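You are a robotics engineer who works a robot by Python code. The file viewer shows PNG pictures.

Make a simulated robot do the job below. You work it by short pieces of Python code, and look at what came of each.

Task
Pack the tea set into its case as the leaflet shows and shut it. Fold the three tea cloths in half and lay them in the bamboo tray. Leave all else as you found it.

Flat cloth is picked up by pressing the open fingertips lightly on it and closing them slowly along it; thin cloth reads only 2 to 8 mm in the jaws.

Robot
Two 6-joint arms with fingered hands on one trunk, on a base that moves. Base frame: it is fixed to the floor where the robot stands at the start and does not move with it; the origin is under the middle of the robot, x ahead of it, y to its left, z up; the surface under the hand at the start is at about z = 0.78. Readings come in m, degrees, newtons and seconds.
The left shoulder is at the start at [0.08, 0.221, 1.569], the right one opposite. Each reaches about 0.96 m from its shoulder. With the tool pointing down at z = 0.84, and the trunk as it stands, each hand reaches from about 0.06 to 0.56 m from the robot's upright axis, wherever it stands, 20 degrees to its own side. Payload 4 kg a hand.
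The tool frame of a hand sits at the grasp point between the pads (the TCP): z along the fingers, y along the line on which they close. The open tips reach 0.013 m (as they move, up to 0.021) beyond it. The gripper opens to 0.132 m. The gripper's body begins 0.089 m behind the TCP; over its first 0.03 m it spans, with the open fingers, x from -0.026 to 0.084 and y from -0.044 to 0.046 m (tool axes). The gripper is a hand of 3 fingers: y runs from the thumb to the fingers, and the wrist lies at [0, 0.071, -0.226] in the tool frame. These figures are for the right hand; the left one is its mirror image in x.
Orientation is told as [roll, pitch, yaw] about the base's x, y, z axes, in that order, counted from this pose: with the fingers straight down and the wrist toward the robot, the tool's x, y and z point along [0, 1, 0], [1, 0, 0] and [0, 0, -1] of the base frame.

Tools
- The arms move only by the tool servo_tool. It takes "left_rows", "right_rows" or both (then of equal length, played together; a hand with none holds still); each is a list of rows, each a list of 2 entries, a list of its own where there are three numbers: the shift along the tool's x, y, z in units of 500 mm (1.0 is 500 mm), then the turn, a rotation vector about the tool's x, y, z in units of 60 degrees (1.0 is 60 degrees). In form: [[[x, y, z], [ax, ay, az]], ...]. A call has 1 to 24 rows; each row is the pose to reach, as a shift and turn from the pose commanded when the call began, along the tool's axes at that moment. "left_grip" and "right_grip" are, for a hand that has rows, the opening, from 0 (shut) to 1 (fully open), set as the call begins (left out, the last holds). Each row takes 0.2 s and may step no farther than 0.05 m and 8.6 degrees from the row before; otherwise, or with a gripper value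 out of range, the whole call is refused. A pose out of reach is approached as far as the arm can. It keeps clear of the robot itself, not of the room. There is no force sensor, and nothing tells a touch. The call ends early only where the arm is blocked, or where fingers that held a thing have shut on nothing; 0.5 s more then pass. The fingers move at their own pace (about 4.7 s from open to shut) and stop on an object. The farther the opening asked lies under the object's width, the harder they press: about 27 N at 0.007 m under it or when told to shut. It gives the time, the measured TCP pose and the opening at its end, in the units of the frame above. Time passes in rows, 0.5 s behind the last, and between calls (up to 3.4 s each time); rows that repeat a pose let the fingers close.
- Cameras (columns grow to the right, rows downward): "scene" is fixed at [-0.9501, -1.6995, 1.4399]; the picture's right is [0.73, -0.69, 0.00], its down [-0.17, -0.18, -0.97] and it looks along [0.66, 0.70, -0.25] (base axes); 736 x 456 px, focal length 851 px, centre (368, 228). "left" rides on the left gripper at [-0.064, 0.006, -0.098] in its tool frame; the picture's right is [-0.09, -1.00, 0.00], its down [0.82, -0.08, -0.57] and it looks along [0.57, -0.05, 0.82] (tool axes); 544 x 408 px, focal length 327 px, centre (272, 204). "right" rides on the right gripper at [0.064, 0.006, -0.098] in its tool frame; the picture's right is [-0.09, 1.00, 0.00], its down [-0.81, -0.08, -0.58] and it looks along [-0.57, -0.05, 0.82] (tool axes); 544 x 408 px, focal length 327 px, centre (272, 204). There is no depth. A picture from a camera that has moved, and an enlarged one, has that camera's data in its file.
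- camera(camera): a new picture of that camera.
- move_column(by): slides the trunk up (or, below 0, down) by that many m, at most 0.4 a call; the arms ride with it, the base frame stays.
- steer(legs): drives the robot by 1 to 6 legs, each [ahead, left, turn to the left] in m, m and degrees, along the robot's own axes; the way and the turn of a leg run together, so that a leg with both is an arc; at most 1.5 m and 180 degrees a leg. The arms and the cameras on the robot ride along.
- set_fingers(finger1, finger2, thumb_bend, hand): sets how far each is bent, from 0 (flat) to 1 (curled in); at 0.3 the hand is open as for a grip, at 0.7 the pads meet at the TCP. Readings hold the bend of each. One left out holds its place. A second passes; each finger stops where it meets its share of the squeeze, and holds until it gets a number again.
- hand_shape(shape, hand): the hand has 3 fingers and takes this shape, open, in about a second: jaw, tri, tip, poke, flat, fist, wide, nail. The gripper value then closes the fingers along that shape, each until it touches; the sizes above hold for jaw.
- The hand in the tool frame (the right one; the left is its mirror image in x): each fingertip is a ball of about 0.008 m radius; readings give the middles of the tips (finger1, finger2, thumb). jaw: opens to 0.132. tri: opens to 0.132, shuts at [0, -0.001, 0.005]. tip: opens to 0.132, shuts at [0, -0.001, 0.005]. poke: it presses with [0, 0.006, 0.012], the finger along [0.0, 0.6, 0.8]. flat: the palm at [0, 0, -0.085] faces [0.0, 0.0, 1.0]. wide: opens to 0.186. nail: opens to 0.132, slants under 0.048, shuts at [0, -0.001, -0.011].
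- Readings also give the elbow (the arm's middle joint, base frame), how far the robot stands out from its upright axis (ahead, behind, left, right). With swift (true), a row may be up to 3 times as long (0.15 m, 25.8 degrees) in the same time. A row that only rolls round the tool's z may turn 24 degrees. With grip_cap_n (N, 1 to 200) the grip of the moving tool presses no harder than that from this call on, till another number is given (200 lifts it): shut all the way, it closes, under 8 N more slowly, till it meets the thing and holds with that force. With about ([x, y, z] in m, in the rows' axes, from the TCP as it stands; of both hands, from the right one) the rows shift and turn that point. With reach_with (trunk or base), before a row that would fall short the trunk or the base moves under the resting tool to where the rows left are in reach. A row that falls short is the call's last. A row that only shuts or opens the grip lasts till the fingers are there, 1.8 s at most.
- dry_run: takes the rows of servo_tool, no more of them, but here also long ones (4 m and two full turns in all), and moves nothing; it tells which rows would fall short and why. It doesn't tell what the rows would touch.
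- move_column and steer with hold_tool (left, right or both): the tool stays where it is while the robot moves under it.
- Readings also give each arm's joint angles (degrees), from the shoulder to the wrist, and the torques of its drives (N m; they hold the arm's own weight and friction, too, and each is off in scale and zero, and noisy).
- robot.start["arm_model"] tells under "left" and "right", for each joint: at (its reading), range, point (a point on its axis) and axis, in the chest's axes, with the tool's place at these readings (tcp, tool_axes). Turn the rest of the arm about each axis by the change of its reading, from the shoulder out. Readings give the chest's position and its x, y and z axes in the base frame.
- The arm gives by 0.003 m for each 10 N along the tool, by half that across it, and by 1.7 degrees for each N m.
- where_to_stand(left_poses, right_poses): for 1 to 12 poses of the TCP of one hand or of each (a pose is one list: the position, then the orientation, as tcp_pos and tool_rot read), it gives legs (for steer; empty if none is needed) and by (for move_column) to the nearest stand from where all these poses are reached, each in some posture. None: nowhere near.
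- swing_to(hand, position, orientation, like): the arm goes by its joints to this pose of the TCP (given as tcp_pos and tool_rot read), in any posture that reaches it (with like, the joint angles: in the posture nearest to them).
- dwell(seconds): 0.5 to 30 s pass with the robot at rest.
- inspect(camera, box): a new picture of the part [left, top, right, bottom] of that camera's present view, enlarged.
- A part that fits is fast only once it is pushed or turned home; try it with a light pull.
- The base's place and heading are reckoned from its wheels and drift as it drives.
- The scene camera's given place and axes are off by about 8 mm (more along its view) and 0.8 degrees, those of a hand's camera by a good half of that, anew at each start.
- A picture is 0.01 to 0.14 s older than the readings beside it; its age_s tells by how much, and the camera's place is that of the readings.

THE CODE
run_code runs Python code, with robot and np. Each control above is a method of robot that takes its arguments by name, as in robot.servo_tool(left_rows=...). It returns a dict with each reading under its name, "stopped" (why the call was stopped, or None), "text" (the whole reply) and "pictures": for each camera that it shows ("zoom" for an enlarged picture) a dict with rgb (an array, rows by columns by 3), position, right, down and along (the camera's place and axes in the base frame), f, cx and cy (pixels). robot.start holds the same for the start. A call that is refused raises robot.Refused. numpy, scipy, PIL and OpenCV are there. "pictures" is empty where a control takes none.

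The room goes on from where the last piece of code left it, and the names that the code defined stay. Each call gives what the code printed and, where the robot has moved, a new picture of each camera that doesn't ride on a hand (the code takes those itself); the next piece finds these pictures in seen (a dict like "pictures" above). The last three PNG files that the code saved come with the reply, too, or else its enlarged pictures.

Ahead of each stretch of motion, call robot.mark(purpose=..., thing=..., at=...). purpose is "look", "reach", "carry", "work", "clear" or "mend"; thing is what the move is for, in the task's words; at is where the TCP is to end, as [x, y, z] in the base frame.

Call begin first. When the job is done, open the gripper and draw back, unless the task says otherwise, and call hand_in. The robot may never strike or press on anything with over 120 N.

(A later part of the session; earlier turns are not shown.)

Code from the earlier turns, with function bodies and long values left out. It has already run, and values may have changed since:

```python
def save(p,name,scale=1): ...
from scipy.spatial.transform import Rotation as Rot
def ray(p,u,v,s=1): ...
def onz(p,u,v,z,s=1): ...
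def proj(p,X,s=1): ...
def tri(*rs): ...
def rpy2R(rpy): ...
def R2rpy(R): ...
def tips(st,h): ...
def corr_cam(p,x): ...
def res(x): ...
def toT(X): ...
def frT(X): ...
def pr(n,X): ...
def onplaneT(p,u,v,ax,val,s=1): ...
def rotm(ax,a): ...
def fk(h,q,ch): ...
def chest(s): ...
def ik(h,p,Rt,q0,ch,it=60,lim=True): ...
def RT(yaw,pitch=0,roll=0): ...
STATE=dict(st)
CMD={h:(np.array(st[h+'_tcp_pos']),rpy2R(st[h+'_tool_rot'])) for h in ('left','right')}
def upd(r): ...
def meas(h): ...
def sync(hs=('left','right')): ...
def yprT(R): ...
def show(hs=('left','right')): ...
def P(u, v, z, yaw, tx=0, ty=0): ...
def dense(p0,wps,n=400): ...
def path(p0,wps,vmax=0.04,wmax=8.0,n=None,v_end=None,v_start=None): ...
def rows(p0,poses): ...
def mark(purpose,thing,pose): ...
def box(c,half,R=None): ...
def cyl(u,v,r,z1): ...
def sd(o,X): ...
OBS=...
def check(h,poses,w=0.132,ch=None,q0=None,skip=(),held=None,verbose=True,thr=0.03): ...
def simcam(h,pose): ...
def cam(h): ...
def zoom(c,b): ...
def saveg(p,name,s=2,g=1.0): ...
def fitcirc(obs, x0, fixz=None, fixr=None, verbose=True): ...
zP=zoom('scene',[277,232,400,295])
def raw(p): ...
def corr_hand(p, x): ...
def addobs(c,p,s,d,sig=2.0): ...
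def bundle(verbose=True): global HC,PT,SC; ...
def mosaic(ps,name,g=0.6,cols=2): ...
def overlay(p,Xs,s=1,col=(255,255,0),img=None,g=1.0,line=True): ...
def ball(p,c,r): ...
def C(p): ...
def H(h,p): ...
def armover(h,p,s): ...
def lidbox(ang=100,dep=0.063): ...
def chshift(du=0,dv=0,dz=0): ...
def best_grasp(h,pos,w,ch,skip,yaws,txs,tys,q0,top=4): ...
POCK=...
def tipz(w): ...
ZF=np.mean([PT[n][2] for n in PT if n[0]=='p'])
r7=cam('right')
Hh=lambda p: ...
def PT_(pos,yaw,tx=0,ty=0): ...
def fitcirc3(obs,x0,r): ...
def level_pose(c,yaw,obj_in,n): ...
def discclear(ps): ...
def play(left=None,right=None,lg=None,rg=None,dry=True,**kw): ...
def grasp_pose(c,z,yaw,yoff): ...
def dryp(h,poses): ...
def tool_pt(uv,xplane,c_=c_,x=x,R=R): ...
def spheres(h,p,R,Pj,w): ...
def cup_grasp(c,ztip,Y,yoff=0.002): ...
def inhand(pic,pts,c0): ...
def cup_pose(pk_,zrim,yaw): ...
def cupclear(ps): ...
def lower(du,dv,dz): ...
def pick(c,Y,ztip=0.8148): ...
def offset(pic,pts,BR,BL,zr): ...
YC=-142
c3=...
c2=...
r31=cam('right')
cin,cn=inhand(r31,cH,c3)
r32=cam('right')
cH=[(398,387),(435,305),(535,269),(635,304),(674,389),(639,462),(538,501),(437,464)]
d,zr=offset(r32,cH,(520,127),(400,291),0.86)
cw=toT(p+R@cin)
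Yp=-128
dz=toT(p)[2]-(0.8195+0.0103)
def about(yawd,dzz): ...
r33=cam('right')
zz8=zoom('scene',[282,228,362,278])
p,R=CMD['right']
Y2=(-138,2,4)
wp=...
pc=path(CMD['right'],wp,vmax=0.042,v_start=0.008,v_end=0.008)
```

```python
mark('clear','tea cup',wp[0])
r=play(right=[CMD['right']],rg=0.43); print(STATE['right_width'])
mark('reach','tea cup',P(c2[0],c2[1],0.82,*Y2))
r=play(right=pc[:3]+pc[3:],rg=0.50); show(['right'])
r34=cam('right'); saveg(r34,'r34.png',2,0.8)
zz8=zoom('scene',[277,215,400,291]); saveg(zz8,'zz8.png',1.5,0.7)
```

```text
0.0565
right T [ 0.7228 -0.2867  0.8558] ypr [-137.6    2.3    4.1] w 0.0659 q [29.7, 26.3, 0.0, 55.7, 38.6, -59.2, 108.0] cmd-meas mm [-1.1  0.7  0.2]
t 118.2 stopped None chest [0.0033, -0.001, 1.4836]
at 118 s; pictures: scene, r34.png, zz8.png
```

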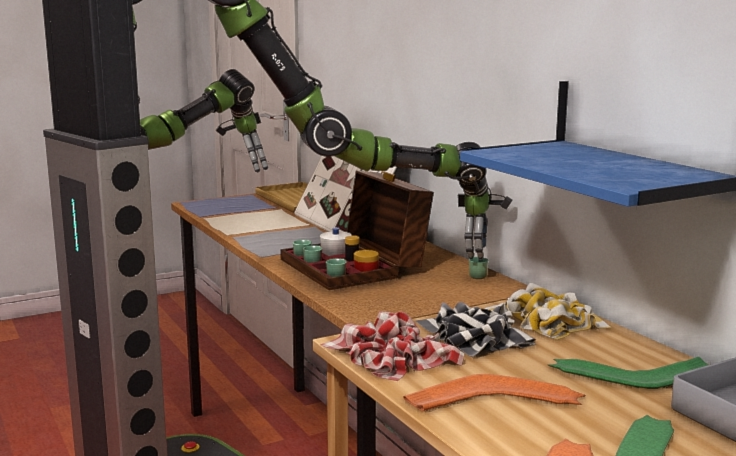

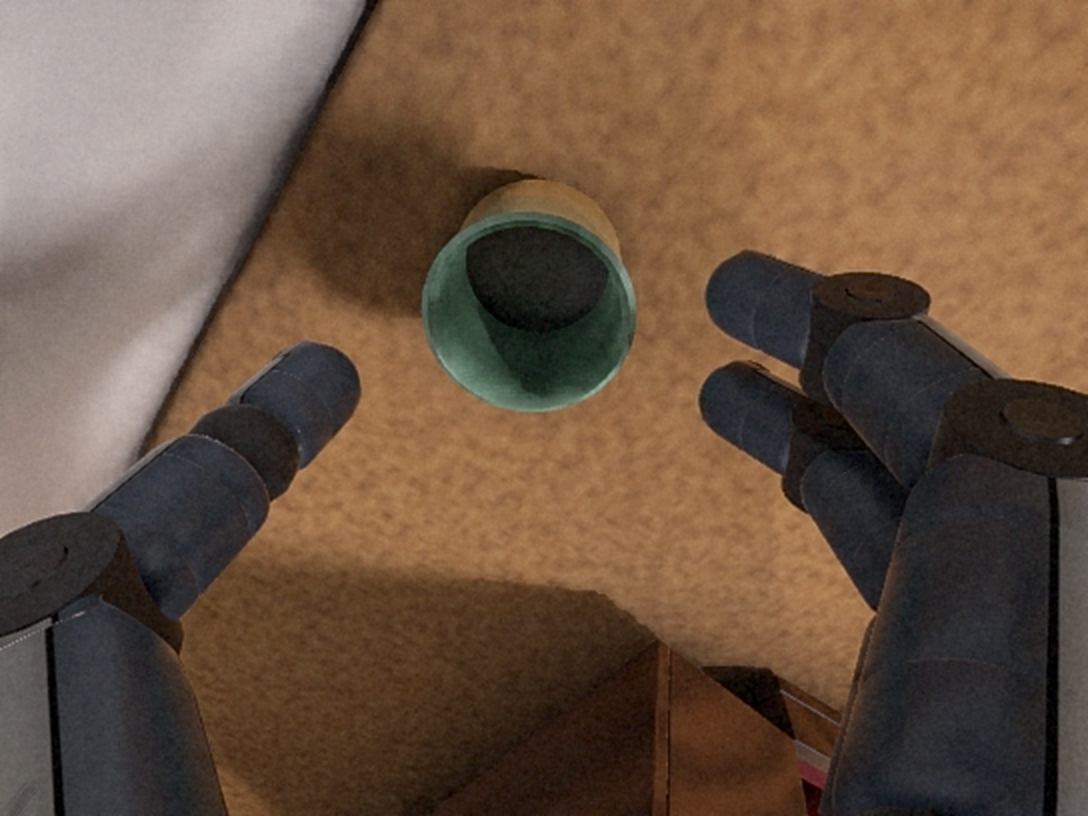

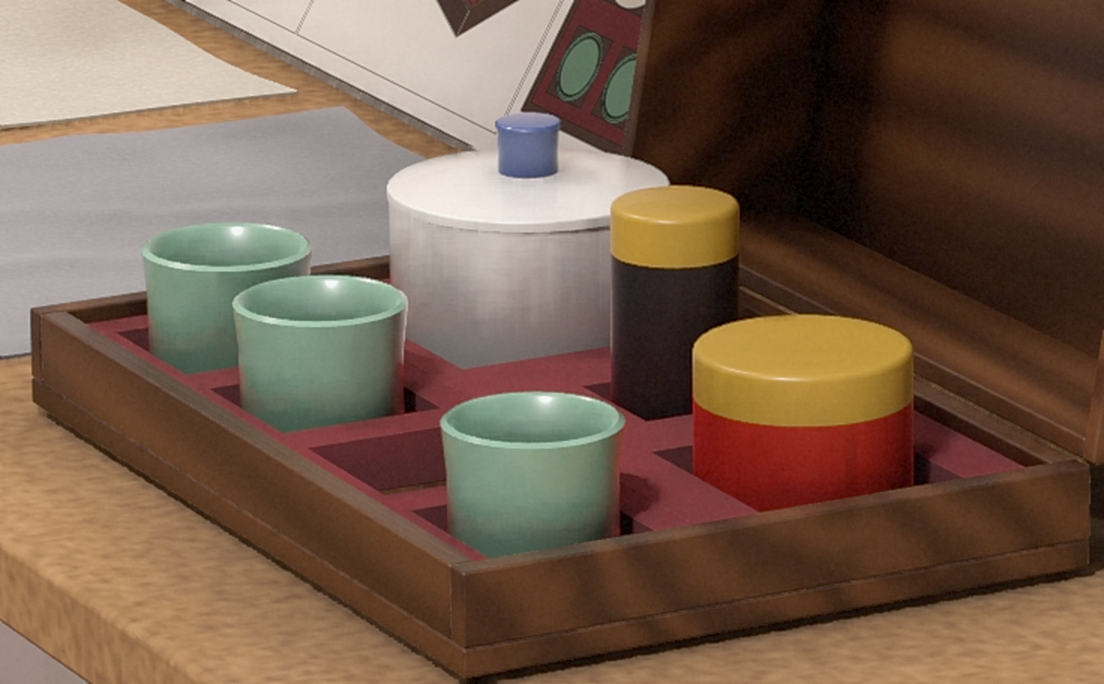

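```python
c2=fitcirc([(Hh(r34),[(421,308),(451,240),(529,212),(606,242),(637,313),(608,384),(532,412),(453,381)],2)],c2,fixr=0.0244)
sync(['right']); pick(c2,Y2,0.8152)
r35=cam('right'); saveg(r35,'r35.png',2,0.8)
```

```text
[ 0.7239 -0.2852  0.8245  0.0244] rms mm 0.12
right 4 rows, ik err 0.0 qmin [ 29.  28.   0.  42.  39. -57. 102.] qmax [ 29.  31.   0.  51.  42. -52. 106.] qend [ 29.  31.   0.  42.  42. -52. 102.] 
   {'wall': (0.013, 'cam', 3), 'c2': (0.0078, 'finger', 2)}
right T [ 0.725  -0.2836  0.8201] ypr [-138.1    1.8    4.2] w 0.0403 q [29.1, 29.4, 0.0, 44.5, 41.2, -52.3, 102.9] cmd-meas mm [-0.  -0.2 -0.3]
t 121.7 stopped None chest [0.0033, -0.0011, 1.4836]
[0.58, 0.58, 0.58]
at 122 s; pictures: scene, r35.png
```

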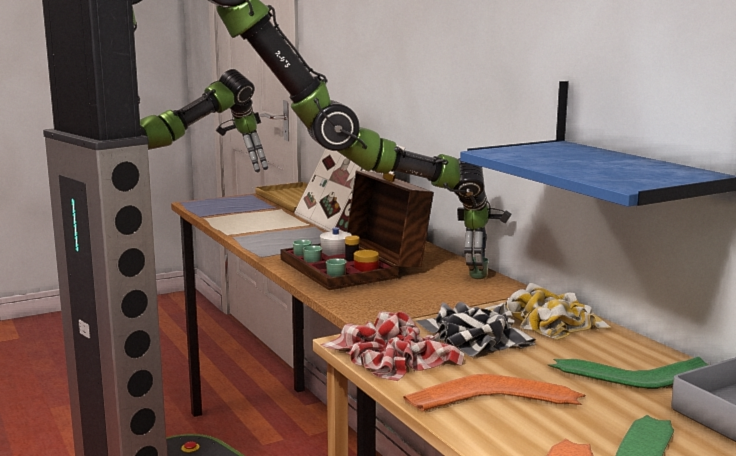

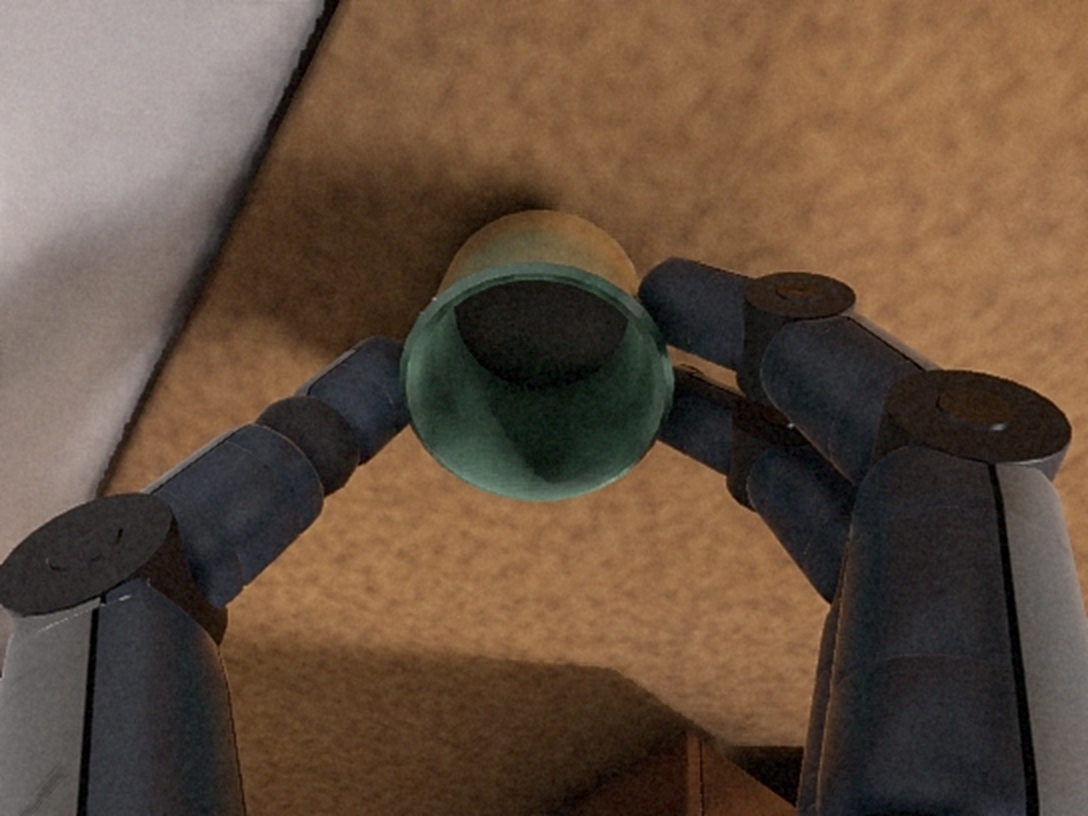

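```python
cH=[(400,378),(438,297),(538,262),(637,299),(675,384),(641,462),(541,502),(439,463)]
cin,cn=inhand(r35,cH,c2); print(cin,cn); OBS.pop('c2')
Yp=-149
wp=[cup_pose((c2[0]-0.008,c2[1]-0.003),0.852,-138),cup_pose((0.60,-0.315),0.888,-130),cup_pose((0.48,-0.255),0.912,-124),cup_pose((0.44,-0.16),0.912,-128),cup_pose((0.408,-0.108),0.897,-141),cup_pose((POCK['p3'][0]+0.002,POCK['p3'][1]-0.001),0.878,Yp),cup_pose(POCK['p3'],0.860,Yp)]
pc=path(CMD['right'],wp,vmax=0.04,v_start=0.006,v_end=0.005)
check('right',pc,w=0.042,skip=('table',)); cupclear(pc); print(dryp('right',pc+[cup_pose(POCK['p3'],0.834,Yp)]))
mark('carry','tea cup',cup_pose(POCK['p3'],0.8345,Yp))
r=play(right=pc); show(['right'])
r36=cam('right'); saveg(r36,'r36.png',2,0.6)
zz8=zoom('scene',[285,232,365,282]); saveg(zz8,'zz8.png',1.6,0.6)
```

```text
[ 0.7238 -0.2851  0.8244  0.0244] rms mm 0.1
[ 0.0006  0.0019 -0.0043] [ 0.0732 -0.0314 -0.9968]
right 17 rows, ik err 0.0002 qmin [ -5. -28.   0.  46.   6. -87. 103.] qmax [ 39.  29.   0. 120.  41. -45. 165.] qend [ -5. -28.   0. 115.   6. -45. 165.] 
   {'wall': (0.0147, 'cam', 0), 'lid': (0.0295, 'thumb', 7), 'case': (0.029, 'finger', 16), 'black': (0.0224, 'thumb', 16), 'k4': (0.0156, 'finger', 16), 'k2': (0.0248, 'thumb', 16)}
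cup {'case': 0.003, 'red': 0.025, 'k4': 0.015, 'k2': 0.016}
every row is in reach
right T [ 0.3964 -0.0955  0.8564] ypr [-149.     1.5    4.2] w 0.0403 q [-6.0, -27.5, 0.0, 114.9, 4.9, -45.8, 166.4] cmd-meas mm [ 0.1 -2.6 -0.7]
t 125.8 stopped None chest [0.0014, -0.0001, 1.4836]
at 126 s; pictures: scene, r36.png, zz8.png
```

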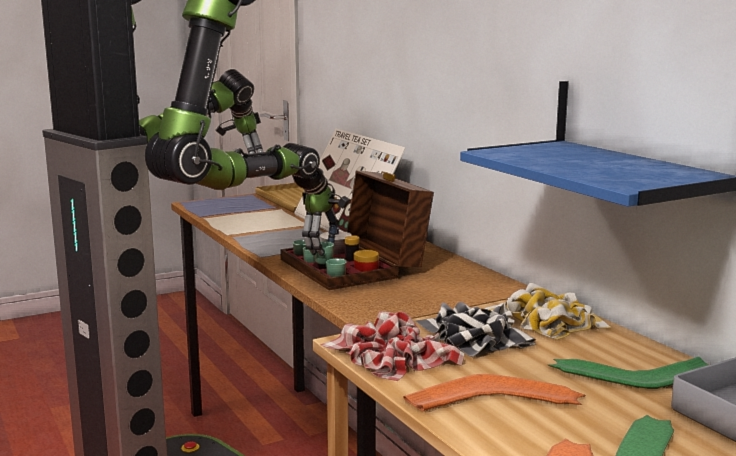

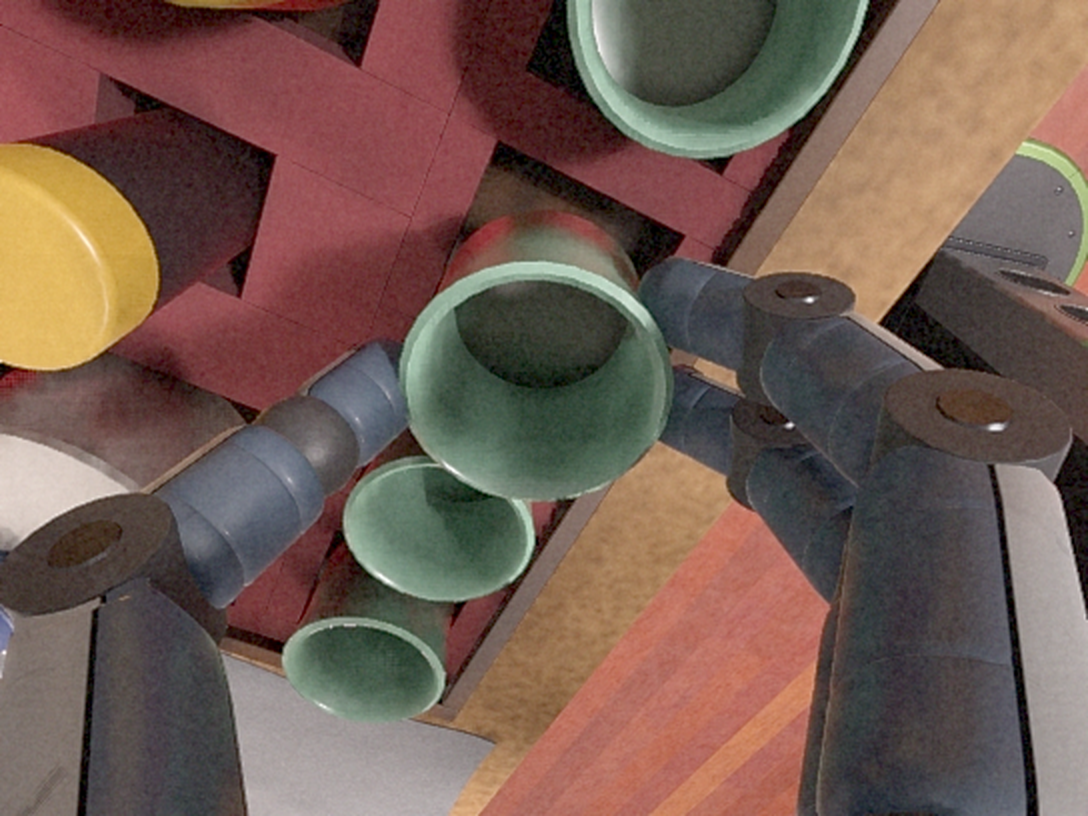

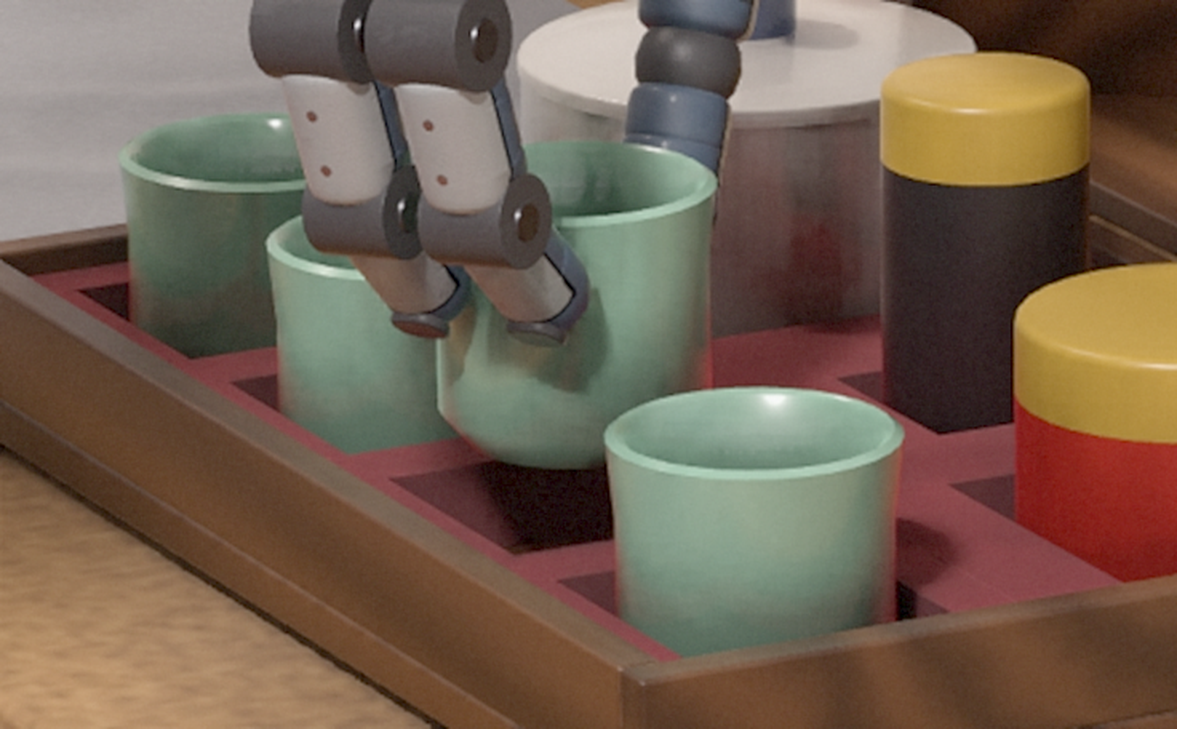

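```python
a=toT(onz(Hh(r36),498,141,ZF,2)); b=toT(onz(Hh(r36),685,235,ZF,2)); pc_=np.array([(a[0]+b[0])/2,(a[1]+b[1])/2+0.0244])
c=fitcirc([(Hh(r36),[(400,376),(438,296),(537,261),(636,298),(674,383),(640,461),(540,501),(438,462)],2)],[*pc_,0.861,0.0244],fixr=0.0244); d=pc_-c[:2]; print(a,b,pc_,d)
assert np.abs(d).max()<0.004
r=lower(d[0],d[1],toT(meas('right')[0])[2]-(0.8201+0.0103)); show(['right'])
r37=cam('right'); saveg(r37,'r37.png',1.5,0.6)
zz8=zoom('scene',[285,232,365,282]); saveg(zz8,'zz8.png',1.6,0.6)
zz9=zoom('scene',[345,160,440,219]); saveg(zz9,'zz9.png',1.6,0.6)
```

```text
[ 0.3951 -0.0971  0.8604  0.0244] rms mm 0.09
[ 0.4193 -0.1233  0.807 ] [ 0.371  -0.1236  0.807 ] [ 0.3951 -0.099 ] [ 0.0001 -0.002 ]
right T [ 0.3968 -0.0979  0.8306] ypr [-149.     1.5    4.1] w 0.0403 q [-5.2, -26.8, 0.0, 110.1, 6.0, -41.8, 164.7] cmd-meas mm [-0.3  0.4 -0.2]
t 127.7 stopped None chest [0.0012, 0.0001, 1.4836]
at 128 s; pictures: scene, r37.png, zz8.png, zz9.png
```

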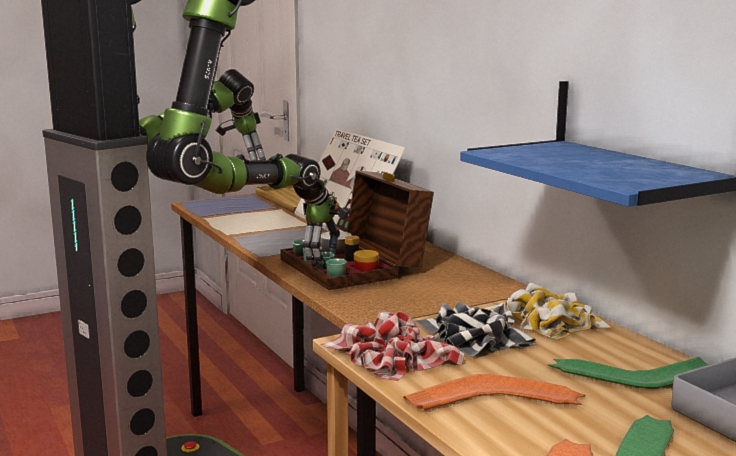

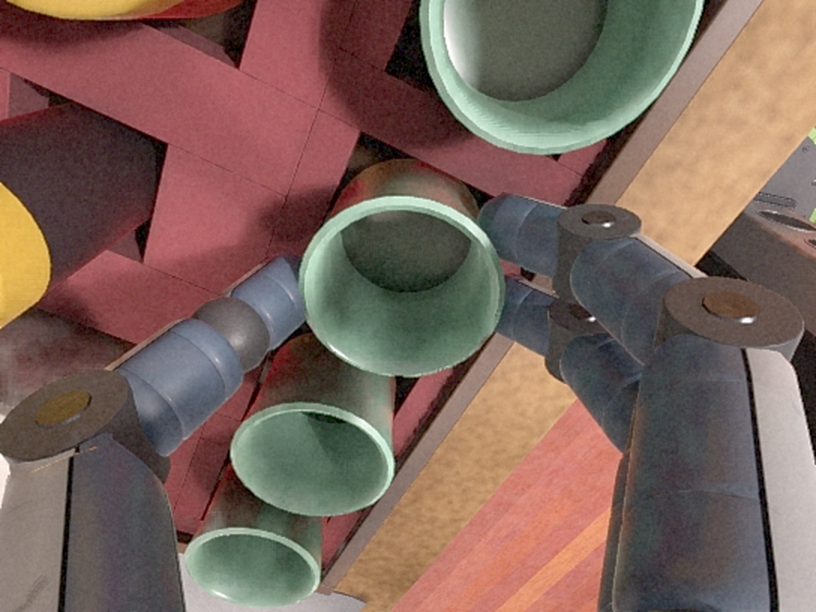

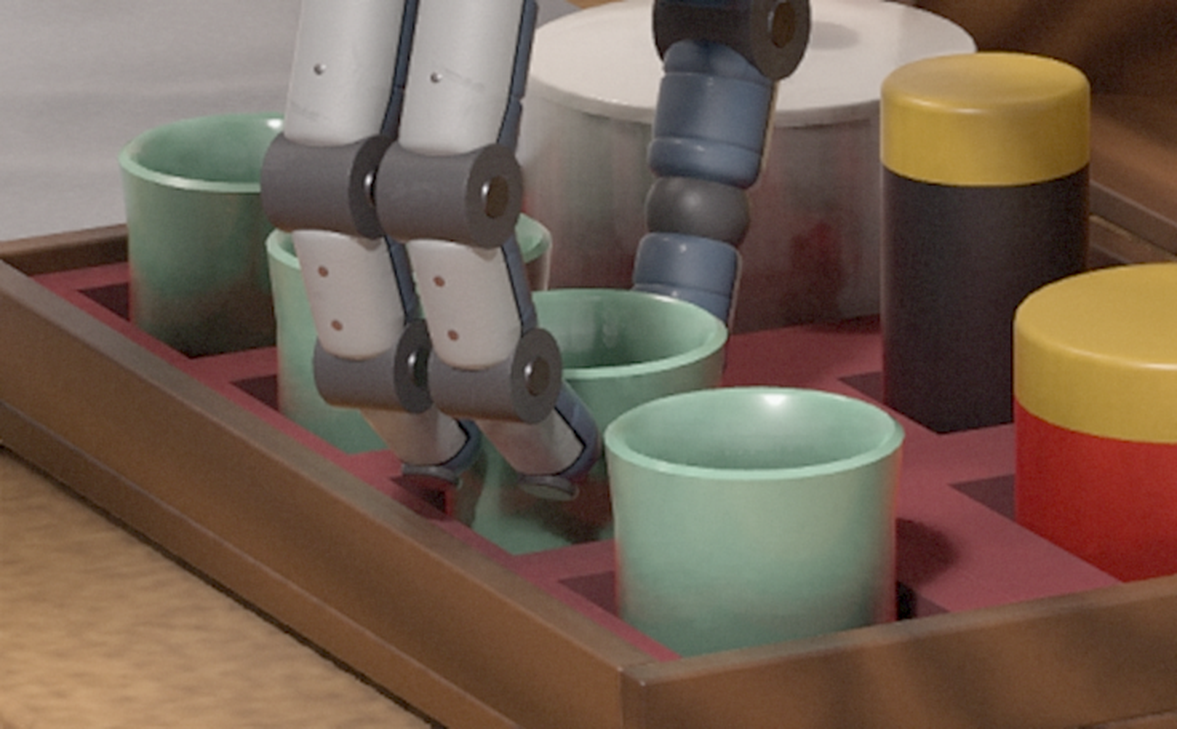

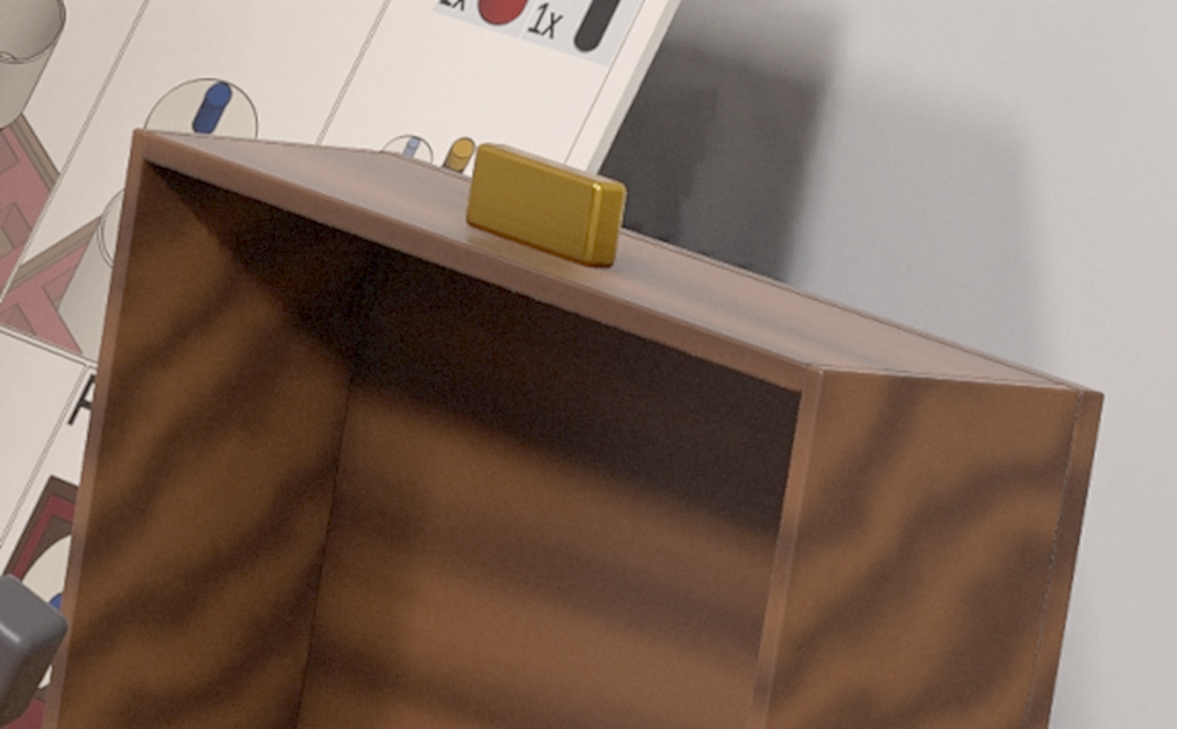

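```python
tA=toT(tri(ray(Hh(r7),817,575,2),ray(C(zz9),602,180,1.6))[0]); tB=toT(tri(ray(Hh(r7),627,597,2),ray(C(zz9),476,147,1.6))[0]); print('tab front-top R,L',tA,tB)
vt=tA[1]
for n,uv in dict(frontbot=(590,267),backbot=(613,265),backtop=(628,186),fronttop=(602,180)).items(): print(n,onplaneT(C(zz9),*uv,1,vt,1.6))
print('lid edge',onplaneT(C(zz9),820,371,1,-0.2058,1.6),onplaneT(C(zz9),1104,394,1,-0.2058,1.6))
print('hinge',onplaneT(C(zP),1451,490,1,-0.2058,2),onplaneT(C(zP),620,637,1,-0.2058,2))
```

```text
tab front-top R,L [ 0.5959 -0.0891  1.0144] [ 0.5939 -0.0411  1.0131]
frontbot [ 0.5927 -0.0891  0.9971]
backbot [ 0.5982 -0.0891  0.997 ]
backtop [ 0.6015 -0.0891  1.0131]
fronttop [ 0.5953 -0.0891  1.0149]
lid edge [ 0.5754 -0.2058  1.    ] [ 0.6413 -0.2058  0.9885]
hinge [ 0.5422 -0.2058  0.8136] [ 0.3538 -0.2058  0.8119]
at 128 s; pictures: none, as the robot has not moved
```

```python
HG=np.array([0.5425,-0.0655,0.8125])
def lidpt(a,r,d,v=0):
    a=np.radians(a); return HG+np.array([-r*np.cos(a)+d*np.sin(a),v,r*np.sin(a)+d*np.cos(a)])
def tabpose(a,rho,r=0.2025,d=0.0215,skew=0,lean=0):
    R=P(0,0,0,0,a-90+rho,0)[1]@Rot.from_euler('y',lean,degrees=True).as_matrix()@Rot.from_euler('z',skew,degrees=True).as_matrix()
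    return (frT(lidpt(a,r,d))-R[:,2]*0.005,R)
for h,q0 in(('right',[0,20,0,80,10,-100,10]),('left',[-40,35,0,40,10,-100,10])):
    for dz in(0,0.10):
        ch=chshift(0,0,dz); print(h,dz)
        for a,rho in((100,-15),(100,-35),(85,-15),(70,-5),(50,0),(30,8),(15,12),(0,15),(0,35)):
            q,e=ik(h,*tabpose(a,rho),q0,ch,lim=False); print('  ',a,rho,np.round(q),round(e,3),fk(h,q,ch)[2][3])
```

```text
right 0
   100 -15 [   1.   26.    0.   84.   13. -143.   22.] 0.0 [ 0.2757 -0.2235  1.1637]
   100 -35 [  -1.   14.    0.  102.    6. -131.   19.] 0.0 [ 0.2059 -0.2163  1.1299]
   85 -15 [  -2.   10.    0.  109.    9. -138.   23.] 0.0 [ 0.1825 -0.2147  1.1222]
   70 -5 [  -6.   -0.    0.  120.    8. -134.   26.] 0.0 [ 0.1148 -0.2152  1.1091]
   50 0 [ -17.  -20.    0.  131.    0. -110.   32.] 0.0 [-0.013  -0.2465  1.1193]
   30 8 [-34. -34.   0. 127.  -9. -85.  50.] 0.0 [-0.0686 -0.3195  1.1517]
   15 12 [-55. -37.   0. 115. -23. -71.  76.] 0.0 [-0.0338 -0.3759  1.1603]
   0 15 [-74. -32.   0.  96. -38. -68. 104.] 0.0 [ 0.0312 -0.3773  1.1456]
   0 35 [-50. -34.   0. 109. -14. -68.  69.] 0.0 [-0.0382 -0.3562  1.1529]
right 0.1
   100 -15 [   1.   24.    0.   70.   10. -128.   17.] 0.0 [ 0.2665 -0.2232  1.2582]
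   100 -35 [  -1.   11.    0.   89.    5. -115.   18.] 0.0 [ 0.1861 -0.2167  1.2233]
   85 -15 [  -2.    6.    0.   97.    7. -122.   20.] 0.0 [ 0.1574 -0.2157  1.2159]
   70 -5 [  -6.   -4.    0.  107.    6. -117.   23.] 0.0 [ 0.0878 -0.218   1.2074]
   50 0 [-17. -22.   0. 115.   0. -93.  32.] 0.0 [-0.0224 -0.2494  1.222 ]
   30 8 [-35. -31.   0. 108. -10. -70.  52.] 0.0 [-0.0534 -0.3094  1.2426]
   15 12 [-55. -30.   0.  93. -26. -58.  82.] 0.0 [-0.0114 -0.345   1.2404]
   0 15 [-74. -21.   0.  69. -44. -56. 117.] 0.0 [ 0.0497 -0.3155  1.221 ]
   0 35 [-50. -27.   0.  86. -17. -54.  74.] 0.0 [-0.0089 -0.322   1.2322]
left 0
   100 -15 [ -40.   60.    0.   22.   15. -114.   28.] 0.018 [ 0.3397 -0.0004  1.3313]
   100 -35 [ -44.   42.    0.   56.    8. -112.   31.] 0.0 [0.281  0.0284 1.2332]
   85 -15 [ -45.   37.    0.   67.   12. -121.   35.] 0.0 [0.2588 0.0406 1.2082]
   70 -5 [ -49.   26.    0.   84.   10. -123.   39.] 0.0 [0.2094 0.0705 1.1652]
   50 0 [ -58.   10.    0.  100.    0. -110.   44.] 0.0 [0.1318 0.135  1.1211]
   30 8 [-69.  -1.   0. 101. -10. -93.  53.] 0.0 [0.0891 0.1944 1.1078]
   15 12 [-77.  -6.   0.  93. -21. -77.  65.] 0.0 [0.0783 0.2214 1.1065]
   0 15 [-84.  -4.   0.  76. -37. -63.  83.] 0.0 [0.0792 0.2121 1.1067]
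   0 35 [-75.  -4.   0.  86. -13. -75.  63.] 0.0 [0.0815 0.2098 1.1068]
left 0.1
   100 -15 [-40.  59.   0.  10.  14. -99.  24.] 0.053 [0.3371 0.0017 1.4239]
   100 -35 [-44.  46.   0.  32.   7. -92.  28.] 0.0 [0.2928 0.0171 1.353 ]
   85 -15 [ -45.   37.    0.   50.   10. -105.   31.] 0.0 [0.2591 0.0403 1.3086]
   70 -5 [ -49.   25.    0.   70.    9. -107.   36.] 0.0 [0.2027 0.0782 1.259 ]
   50 0 [-58.   9.   0.  85.   0. -94.  44.] 0.0 [0.1267 0.1433 1.2184]
   30 8 [-69.   0.   0.  83. -10. -76.  55.] 0.0 [0.0921 0.1867 1.2086]
   15 12 [-77.  -1.   0.  70. -23. -60.  72.] 0.0 [0.0857 0.1897 1.2081]
   0 15 [-84.   9.   0.  39. -48. -45. 103.] 0.0 [0.0883 0.1297 1.2185]
   0 35 [-75.   3.   0.  60. -15. -57.  68.] 0.0 [0.0932 0.1661 1.2112]
at 128 s; pictures: none, as the robot has not moved
```

```python
res_=[]
for dz in(0.04,0.06,0.08,0.10):
    ch=chshift(0,0,dz)
    for lean in(0,-10,-18):
        for skew in(0,-10,10):
            q=np.array([-40,45,0,35,10,-100,20.]); ok=True; mx=0; Q=[]
            for a in(100,90,80,70,60,45,30,15,0):
                rho=np.interp(a,[0,45,70,100],[10,0,-12,-15])
                p,R=tabpose(a,rho,skew=skew,lean=lean)
                q,e=ik('left',p,R,q,ch,lim=False); Q.append(q); mx=max(mx,e)
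            Q=np.array(Q); print(dz,lean,skew,'err',round(mx,3),'j4min',Q[:,3].min().round(),'j6min',Q[:,5].min().round(),'qend',Q[-1].round())
p,R=tabpose(100,-15,lean=-18); print(toT(p+R@[0,0.071,-0.226]))
```

```text
0.04 0 0 err 0.031 j4min -72.0 j6min -102.0 qend [-85.  45.   0. -35. -96. -37. 163.]
0.04 0 -10 err 0.026 j4min -74.0 j6min -99.0 qend [-85.  45.   0. -36.  70.  37.   2.]
0.04 0 10 err 0.035 j4min -70.0 j6min -104.0 qend [-86.  45.   0. -32. -84. -40. 145.]
0.04 -10 0 err 0.019 j4min -76.0 j6min -100.0 qend [-82.  45.   0. -41.  60.  38.  -4.]
0.04 -10 -10 err 0.016 j4min -77.0 j6min -98.0 qend [ -81.   45.    0.  -42.  227.  -39. -166.]
0.04 -10 10 err 0.021 j4min -75.0 j6min -101.0 qend [ -83.   45.    0.  -39. -106.  -38.  158.]
0.04 -18 0 err 0.014 j4min -78.0 j6min -100.0 qend [ -78.   45.    0.  -44.  222.  -40. -176.]
0.04 -18 -10 err 0.011 j4min -79.0 j6min -98.0 qend [ -76.   44.    0.  -45.  210.  -42. -160.]
0.04 -18 10 err 0.015 j4min -78.0 j6min -101.0 qend [ -80.   45.    0.  -43.  235.  -39. -193.]
0.06 0 0 err 0.038 j4min -69.0 j6min -100.0 qend [-85.  41.   0. -27. -92. -37. 158.]
0.06 0 -10 err 0.033 j4min -71.0 j6min -97.0 qend [-85.  41.   0. -29.  74.  36.  -3.]
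0.06 0 10 err 0.042 j4min -67.0 j6min -102.0 qend [-86.  40.   0. -24. -80. -41. 140.]
0.06 -10 0 err 0.026 j4min -73.0 j6min -98.0 qend [-82.  41.   0. -34.  63.  36.  -8.]
0.06 -10 -10 err 0.023 j4min -74.0 j6min -96.0 qend [ -81.   41.    0.  -35.  229.  -37. -169.]
0.06 -10 10 err 0.028 j4min -72.0 j6min -99.0 qend [ -83.   41.    0.  -32. -103.  -38.  153.]
0.06 -18 0 err 0.021 j4min -75.0 j6min -97.0 qend [ -78.   41.    0.  -37.  224.  -38. -179.]
0.06 -18 -10 err 0.018 j4min -75.0 j6min -96.0 qend [ -76.   40.    0.  -38.  211.  -40. -162.]
0.06 -18 10 err 0.021 j4min -75.0 j6min -98.0 qend [ -80.   41.    0.  -36.  238.  -38. -197.]
0.08 0 0 err 0.045 j4min -66.0 j6min -99.0 qend [-85.  35.   0. -17. -87. -37. 151.]
0.08 0 -10 err 0.041 j4min -67.0 j6min -96.0 qend [-85.  36.   0. -20.  79.  35.  -9.]
0.08 0 10 err 0.049 j4min -64.0 j6min -101.0 qend [-86.  34.   0. -13. -74. -42. 132.]
0.08 -10 0 err 0.034 j4min -70.0 j6min -97.0 qend [-82.  37.   0. -26.  68.  35. -13.]
0.08 -10 -10 err 0.031 j4min -71.0 j6min -95.0 qend [ -81.   37.    0.  -27.  233.  -35. -174.]
0.08 -10 10 err 0.036 j4min -69.0 j6min -98.0 qend [-83.  36.   0. -23. -98. -37. 147.]
0.08 -18 0 err 0.028 j4min -72.0 j6min -95.0 qend [ -78.   37.    0.  -30.  228.  -36. -183.]
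0.08 -18 -10 err 0.026 j4min -72.0 j6min -94.0 qend [ -76.   36.    0.  -31.  214.  -37. -165.]
0.08 -18 10 err 0.029 j4min -71.0 j6min -96.0 qend [ -80.   37.    0.  -28.  242.  -36. -202.]
0.1 0 0 err 0.053 j4min -62.0 j6min -97.0 qend [-85.  28.   0.  -2. -78. -38. 139.]
0.1 0 -10 err 0.049 j4min -64.0 j6min -94.0 qend [-85.  29.   0.  -7.  88.  34. -20.]
0.1 0 10 err 0.057 j4min -60.0 j6min -99.0 qend [-86.  21.   0.  12. -63. -47. 116.]
0.1 -10 0 err 0.042 j4min -66.0 j6min -95.0 qend [-82.  31.   0. -15.  75.  33. -21.]
0.1 -10 -10 err 0.039 j4min -67.0 j6min -93.0 qend [ -81.   31.    0.  -17.  239.  -32. -181.]
0.1 -10 10 err 0.044 j4min -65.0 j6min -96.0 qend [-83.  30.   0. -12. -91. -37. 138.]
0.1 -18 0 err 0.037 j4min -68.0 j6min -94.0 qend [ -78.   32.    0.  -21.  232.  -33. -189.]
0.1 -18 -10 err 0.035 j4min -68.0 j6min -93.0 qend [ -76.   31.    0.  -21.  217.  -33. -169.]
0.1 -18 10 err 0.037 j4min -68.0 j6min -94.0 qend [ -80.   31.    0.  -18.  248.  -34. -209.]
[0.6504 0.0059 1.2332]
at 128 s; pictures: none, as the robot has not moved
```

```python
for dz in(0.04,0.06,0.08):
    ch=chshift(0,0,dz)
    for lean in(0,-8):
        Q=[];mx=0
        for a,rho in((100,-32),(92,-25),(85,-18),(78,-12),(70,-9),(60,-5),(45,0),(30,5),(15,9),(0,12)):
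            q,e=ik('left',*tabpose(a,rho,lean=lean),[-45,30,0,70,10,-100,30.],ch); Q.append(q); mx=max(mx,e)
        Q=np.array(Q); print(dz,lean,'err',round(mx,3),'j4',Q[:,3].round(),'j6',Q[:,5].round(),'end',Q[-1].round())
```

```text
0.04 0 err 0.005 j4 [44. 57. 65. 72. 82. 90. 96. 94. 83. 61.] j6 [-105. -111. -114. -115. -114. -110.  -98.  -84.  -69.  -56.] end [-85.   0.   0.  61. -44. -56.  94.]
0.04 -8 err 0.0 j4 [ 50.  62.  70.  77.  86.  94. 100.  98.  87.  66.] j6 [-106. -110. -113. -114. -112. -107.  -94.  -78.  -62.  -48.] end [-82.  -4.   0.  66. -44. -48.  86.]
0.06 0 err 0.0 j4 [39. 54. 62. 70. 79. 87. 93. 90. 79. 54.] j6 [-101. -107. -111. -113. -111. -106.  -95.  -80.  -65.  -52.] end [-85.   3.   0.  54. -47. -52.  98.]
0.06 -8 err 0.0 j4 [46. 59. 67. 74. 83. 91. 97. 94. 83. 59.] j6 [-102. -107. -110. -111. -109. -104.  -91.  -75.  -58.  -45.] end [-82.  -2.   0.  59. -47. -45.  91.]
0.08 0 err 0.0 j4 [32. 50. 58. 66. 76. 84. 90. 87. 74. 45.] j6 [ -96. -104. -108. -109. -108. -103.  -91.  -77.  -62.  -49.] end [-85.   6.   0.  45. -50. -49. 103.]
0.08 -8 err 0.0 j4 [41. 55. 63. 71. 80. 88. 93. 90. 78. 52.] j6 [ -98. -104. -107. -108. -106. -101.  -87.  -72.  -55.  -42.] end [-82.   1.   0.  52. -51. -42.  96.]
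at 128 s; pictures: none, as the robot has not moved
```

```python
OBS['k3']=cyl(*POCK['p3'],0.0246,0.8355)
p,R=CMD['right']
mark('clear','tea cup',(p+[0,0,0.07],R))
r=play(right=[CMD['right']],rg=0.44); print(STATE['right_width'])
r=upd(robot.move_column(by=0.07)); sync(); show()
WH=0.042
def hookpose(a,rho,r=0.2035,gap=0.0,w=WH):
    R=P(0,0,0,0,a-90+rho,0)[1]
    return (frT(lidpt(a,r,0.033+gap))-R@[0,w/2+0.008,0.005],R)
pre=hookpose(100,-32,r=0.232,gap=0.006)
pl=path(CMD['left'],[P(0.47,0.17,1.085,-60,-14,8),P(0.535,0.0,1.075,-15,-24,0),pre],vmax=0.04,v_end=0.006)
p,R=CMD['right']
prr=path(CMD['right'],[P(0.43,-0.14,0.925,-125,0,2),P(0.45,-0.25,0.935,-70,-12,-4),P(0.44,-0.32,0.94,15,-16,0)],vmax=0.04)
check('left',pl,w=0.06); check('right',prr,w=0.06)
print(dryp('left',pl)); print(dryp('right',prr)); print(len(pl),len(prr))
zz8=zoom('scene',[277,215,400,291]); saveg(zz8,'zz8.png',1.5,0.7)
r38=cam('right'); saveg(r38,'r38.png',2,0.7)
```

```text
0.0576
left T [0.3972 0.3313 1.0647] ypr [-104.8   -0.1   14.9] w 0.1318 q [-6.7, -9.2, 0.0, 123.4, -30.9, -84.7, -113.1] cmd-meas mm [0. 0. 0.]
right T [ 0.397  -0.0989  0.8986] ypr [-149.     1.5    4.2] w 0.058 q [-5.0, -26.8, 0.0, 109.7, 6.3, -41.6, 164.4] cmd-meas mm [0. 0. 0.]
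t 130.2 stopped None chest [0.0012, 0.0, 1.5536]
left 17 rows, ik err 0.1186 qmin [ -43.   -7.    0.   43.  -36. -115. -108.] qmax [-10.  45.   0. 122.   9. -90.  29.] qend [ -43.   45.    0.   43.    9. -103.   29.] 
   {'lid': (0.0106, 'thumb', 16), 'catch': (0.0054, 'thumb', 16)}
right 21 rows, ik err 0.0514 qmin [   2.  -25.    0.  100.  -16. -115.  -41.] qmax [ 37.  -5.   0. 110.  35. -47. 147.] qend [  37.   -7.    0.  103.  -16. -115.  -41.] 
   {}
left hand would fall short: row 5, 6, 7, 8, 9, 10, 11, 12, 13, 14, 15, 16, 17 (row 5: joint 5 at its end (1 is at the shoulder); short by 0.014 m and 
right hand would fall short: row 12, 13, 14, 15, 16, 17, 18, 19, 20, 21 (row 12: joint 5 at its end (1 is at the shoulder); short by 0.005 m and 4.0 d
17 21
at 130 s; pictures: scene, zz8.png, r38.png
```

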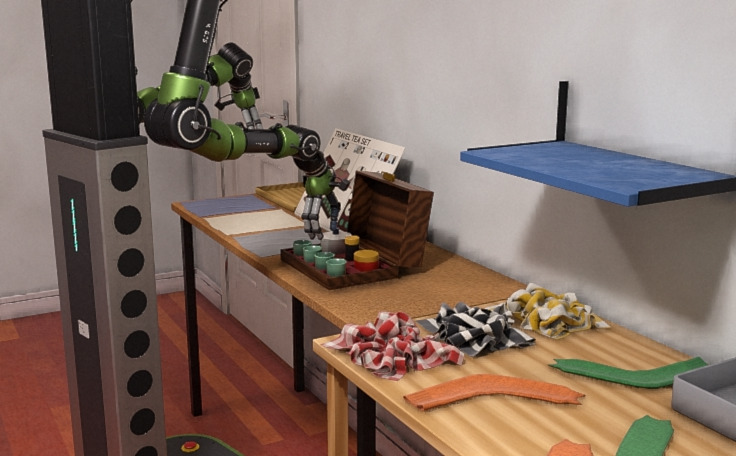

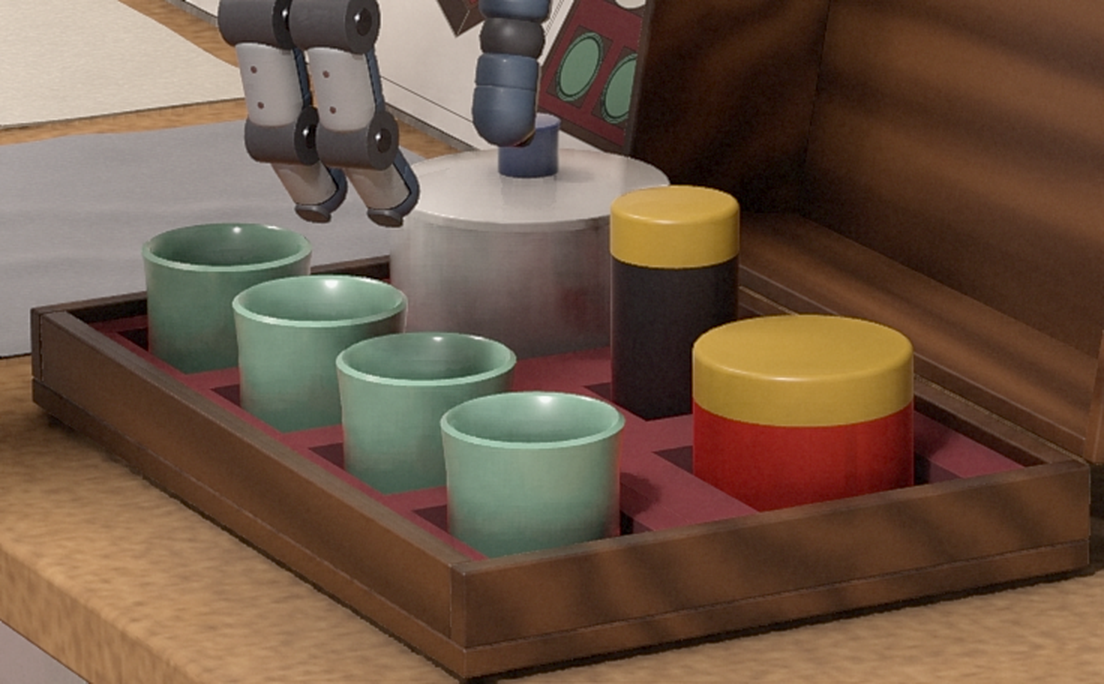

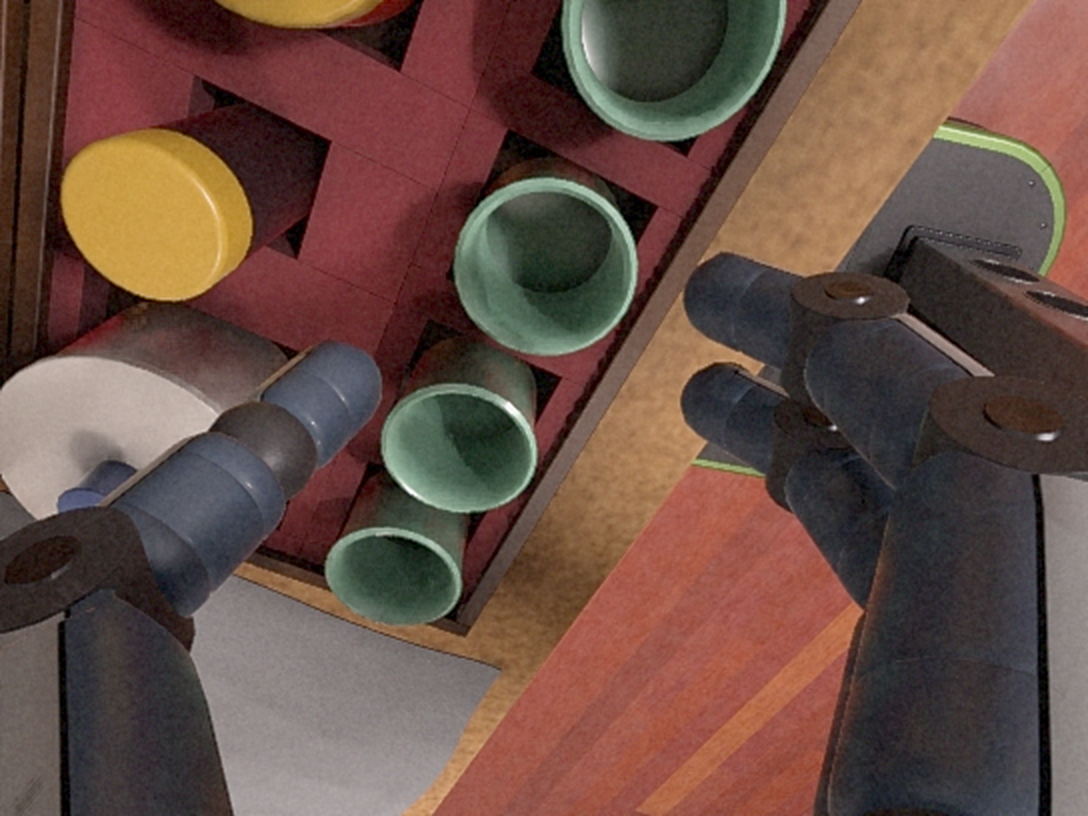

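```python
OBS['catch']=box(lidpt(100,0.199,0.0215),[0.009,0.0235,0.0035],Rot.from_euler('y',100,degrees=True).as_matrix())
OBS['lid']=lidbox(100,0.067)
pl=path(CMD['left'],[P(0.465,0.23,1.045,-70,-26,12),P(0.535,0.08,1.05,-30,-35,4),P(0.58,-0.03,1.058,-6,-27,0),pre],vmax=0.04,v_end=0.006)
p,R=CMD['right']
prr=path(CMD['right'],[P(0.43,-0.14,0.925,-125,0,2),P(0.47,-0.27,0.935,-65,-24,-4),P(0.46,-0.33,0.94,15,-27,0)],vmax=0.04)
check('left',pl,w=0.05); check('right',prr,w=0.06)
print(robot.dry_run(left_rows=rows(CMD['left'],pl+[pl[-1]]*(len(prr)-len(pl))),right_rows=rows(CMD['right'],prr))['text']); print(len(pl),len(prr))
```

```text
left 17 rows, ik err 0.0 qmin [ -43.   -7.    0.   43.  -30. -115. -108.] qmax [ -8.  45.   0. 121.   9. -89.  29.] qend [ -43.   45.    0.   43.    9. -103.   29.] 
   {'lid': (0.0079, 'thumb', 16), 'catch': (0.0221, 'thumb', 16)}
right 22 rows, ik err 0.0001 qmin [   2.  -25.    0.  101.   -9. -111.  -44.] qmax [ 42.  -6.   0. 111.  33. -47. 147.] qend [  42.   -9.    0.  104.   -9. -105.  -44.] 
   {}
every row is in reach
left fingertips at the last pose, as now bent (base frame): [[0.62, -0.247, 1.053], [0.626, -0.224, 1.053], [0.49, -0.2, 0.997]]
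right fingertips at the last pose, as now bent (base frame): [[0.394, -0.425, 0.954], [0.394, -0.449, 0.954], [0.327, -0.437, 0.921]]
17 22
at 130 s; pictures: scene
```

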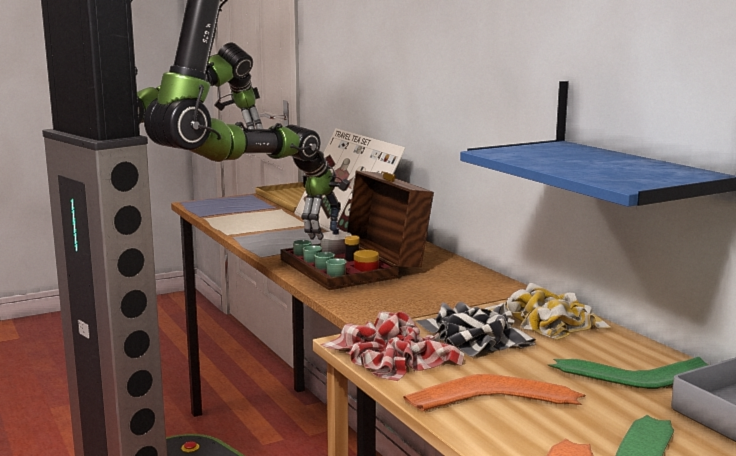

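```python
pl=path(CMD['left'],[P(0.465,0.23,1.045,-70,-26,12),P(0.535,0.08,1.05,-30,-35,4),P(0.58,-0.03,1.058,-6,-27,0),pre],vmax=0.04,v_end=0.006,n=22)
check('left',pl[:14],w=0.11)
mark('reach','tab of the case lid',hookpose(100,-32))
r=play(left=pl,right=prr,lg=WH/0.132); show()
l3=cam('left'); saveg(l3,'l3.png',2,0.7)
zz9=zoom('scene',[345,145,440,204]); saveg(zz9,'zz9.png',1.6,0.7)
```

```text
left 14 rows, ik err 0.0 qmin [ -32.   -7.    0.   93.  -31. -113. -109.] qmax [ -8.  15.   0. 121.  -5. -88. -12.] qend [ -32.   15.    0.   93.   -5. -113.  -12.] 
   {}
left T [ 0.5926 -0.0668  1.0293] ypr [ -0.3 -22.2   0.2] w 0.0418 q [-43.6, 43.2, 0.0, 46.4, 8.5, -105.2, 29.5] cmd-meas mm [-0.1  1.3 -1.3]
right T [ 0.4599 -0.33    0.9411] ypr [ 15.1 -26.9  -0.2] w 0.058 q [42.0, -9.5, 0.0, 105.5, -9.2, -105.3, -43.7] cmd-meas mm [ 0.1 -0.  -1.1]
t 135.8 stopped None chest [0.0031, -0.0025, 1.5537]
at 136 s; pictures: scene, l3.png, zz9.png
```

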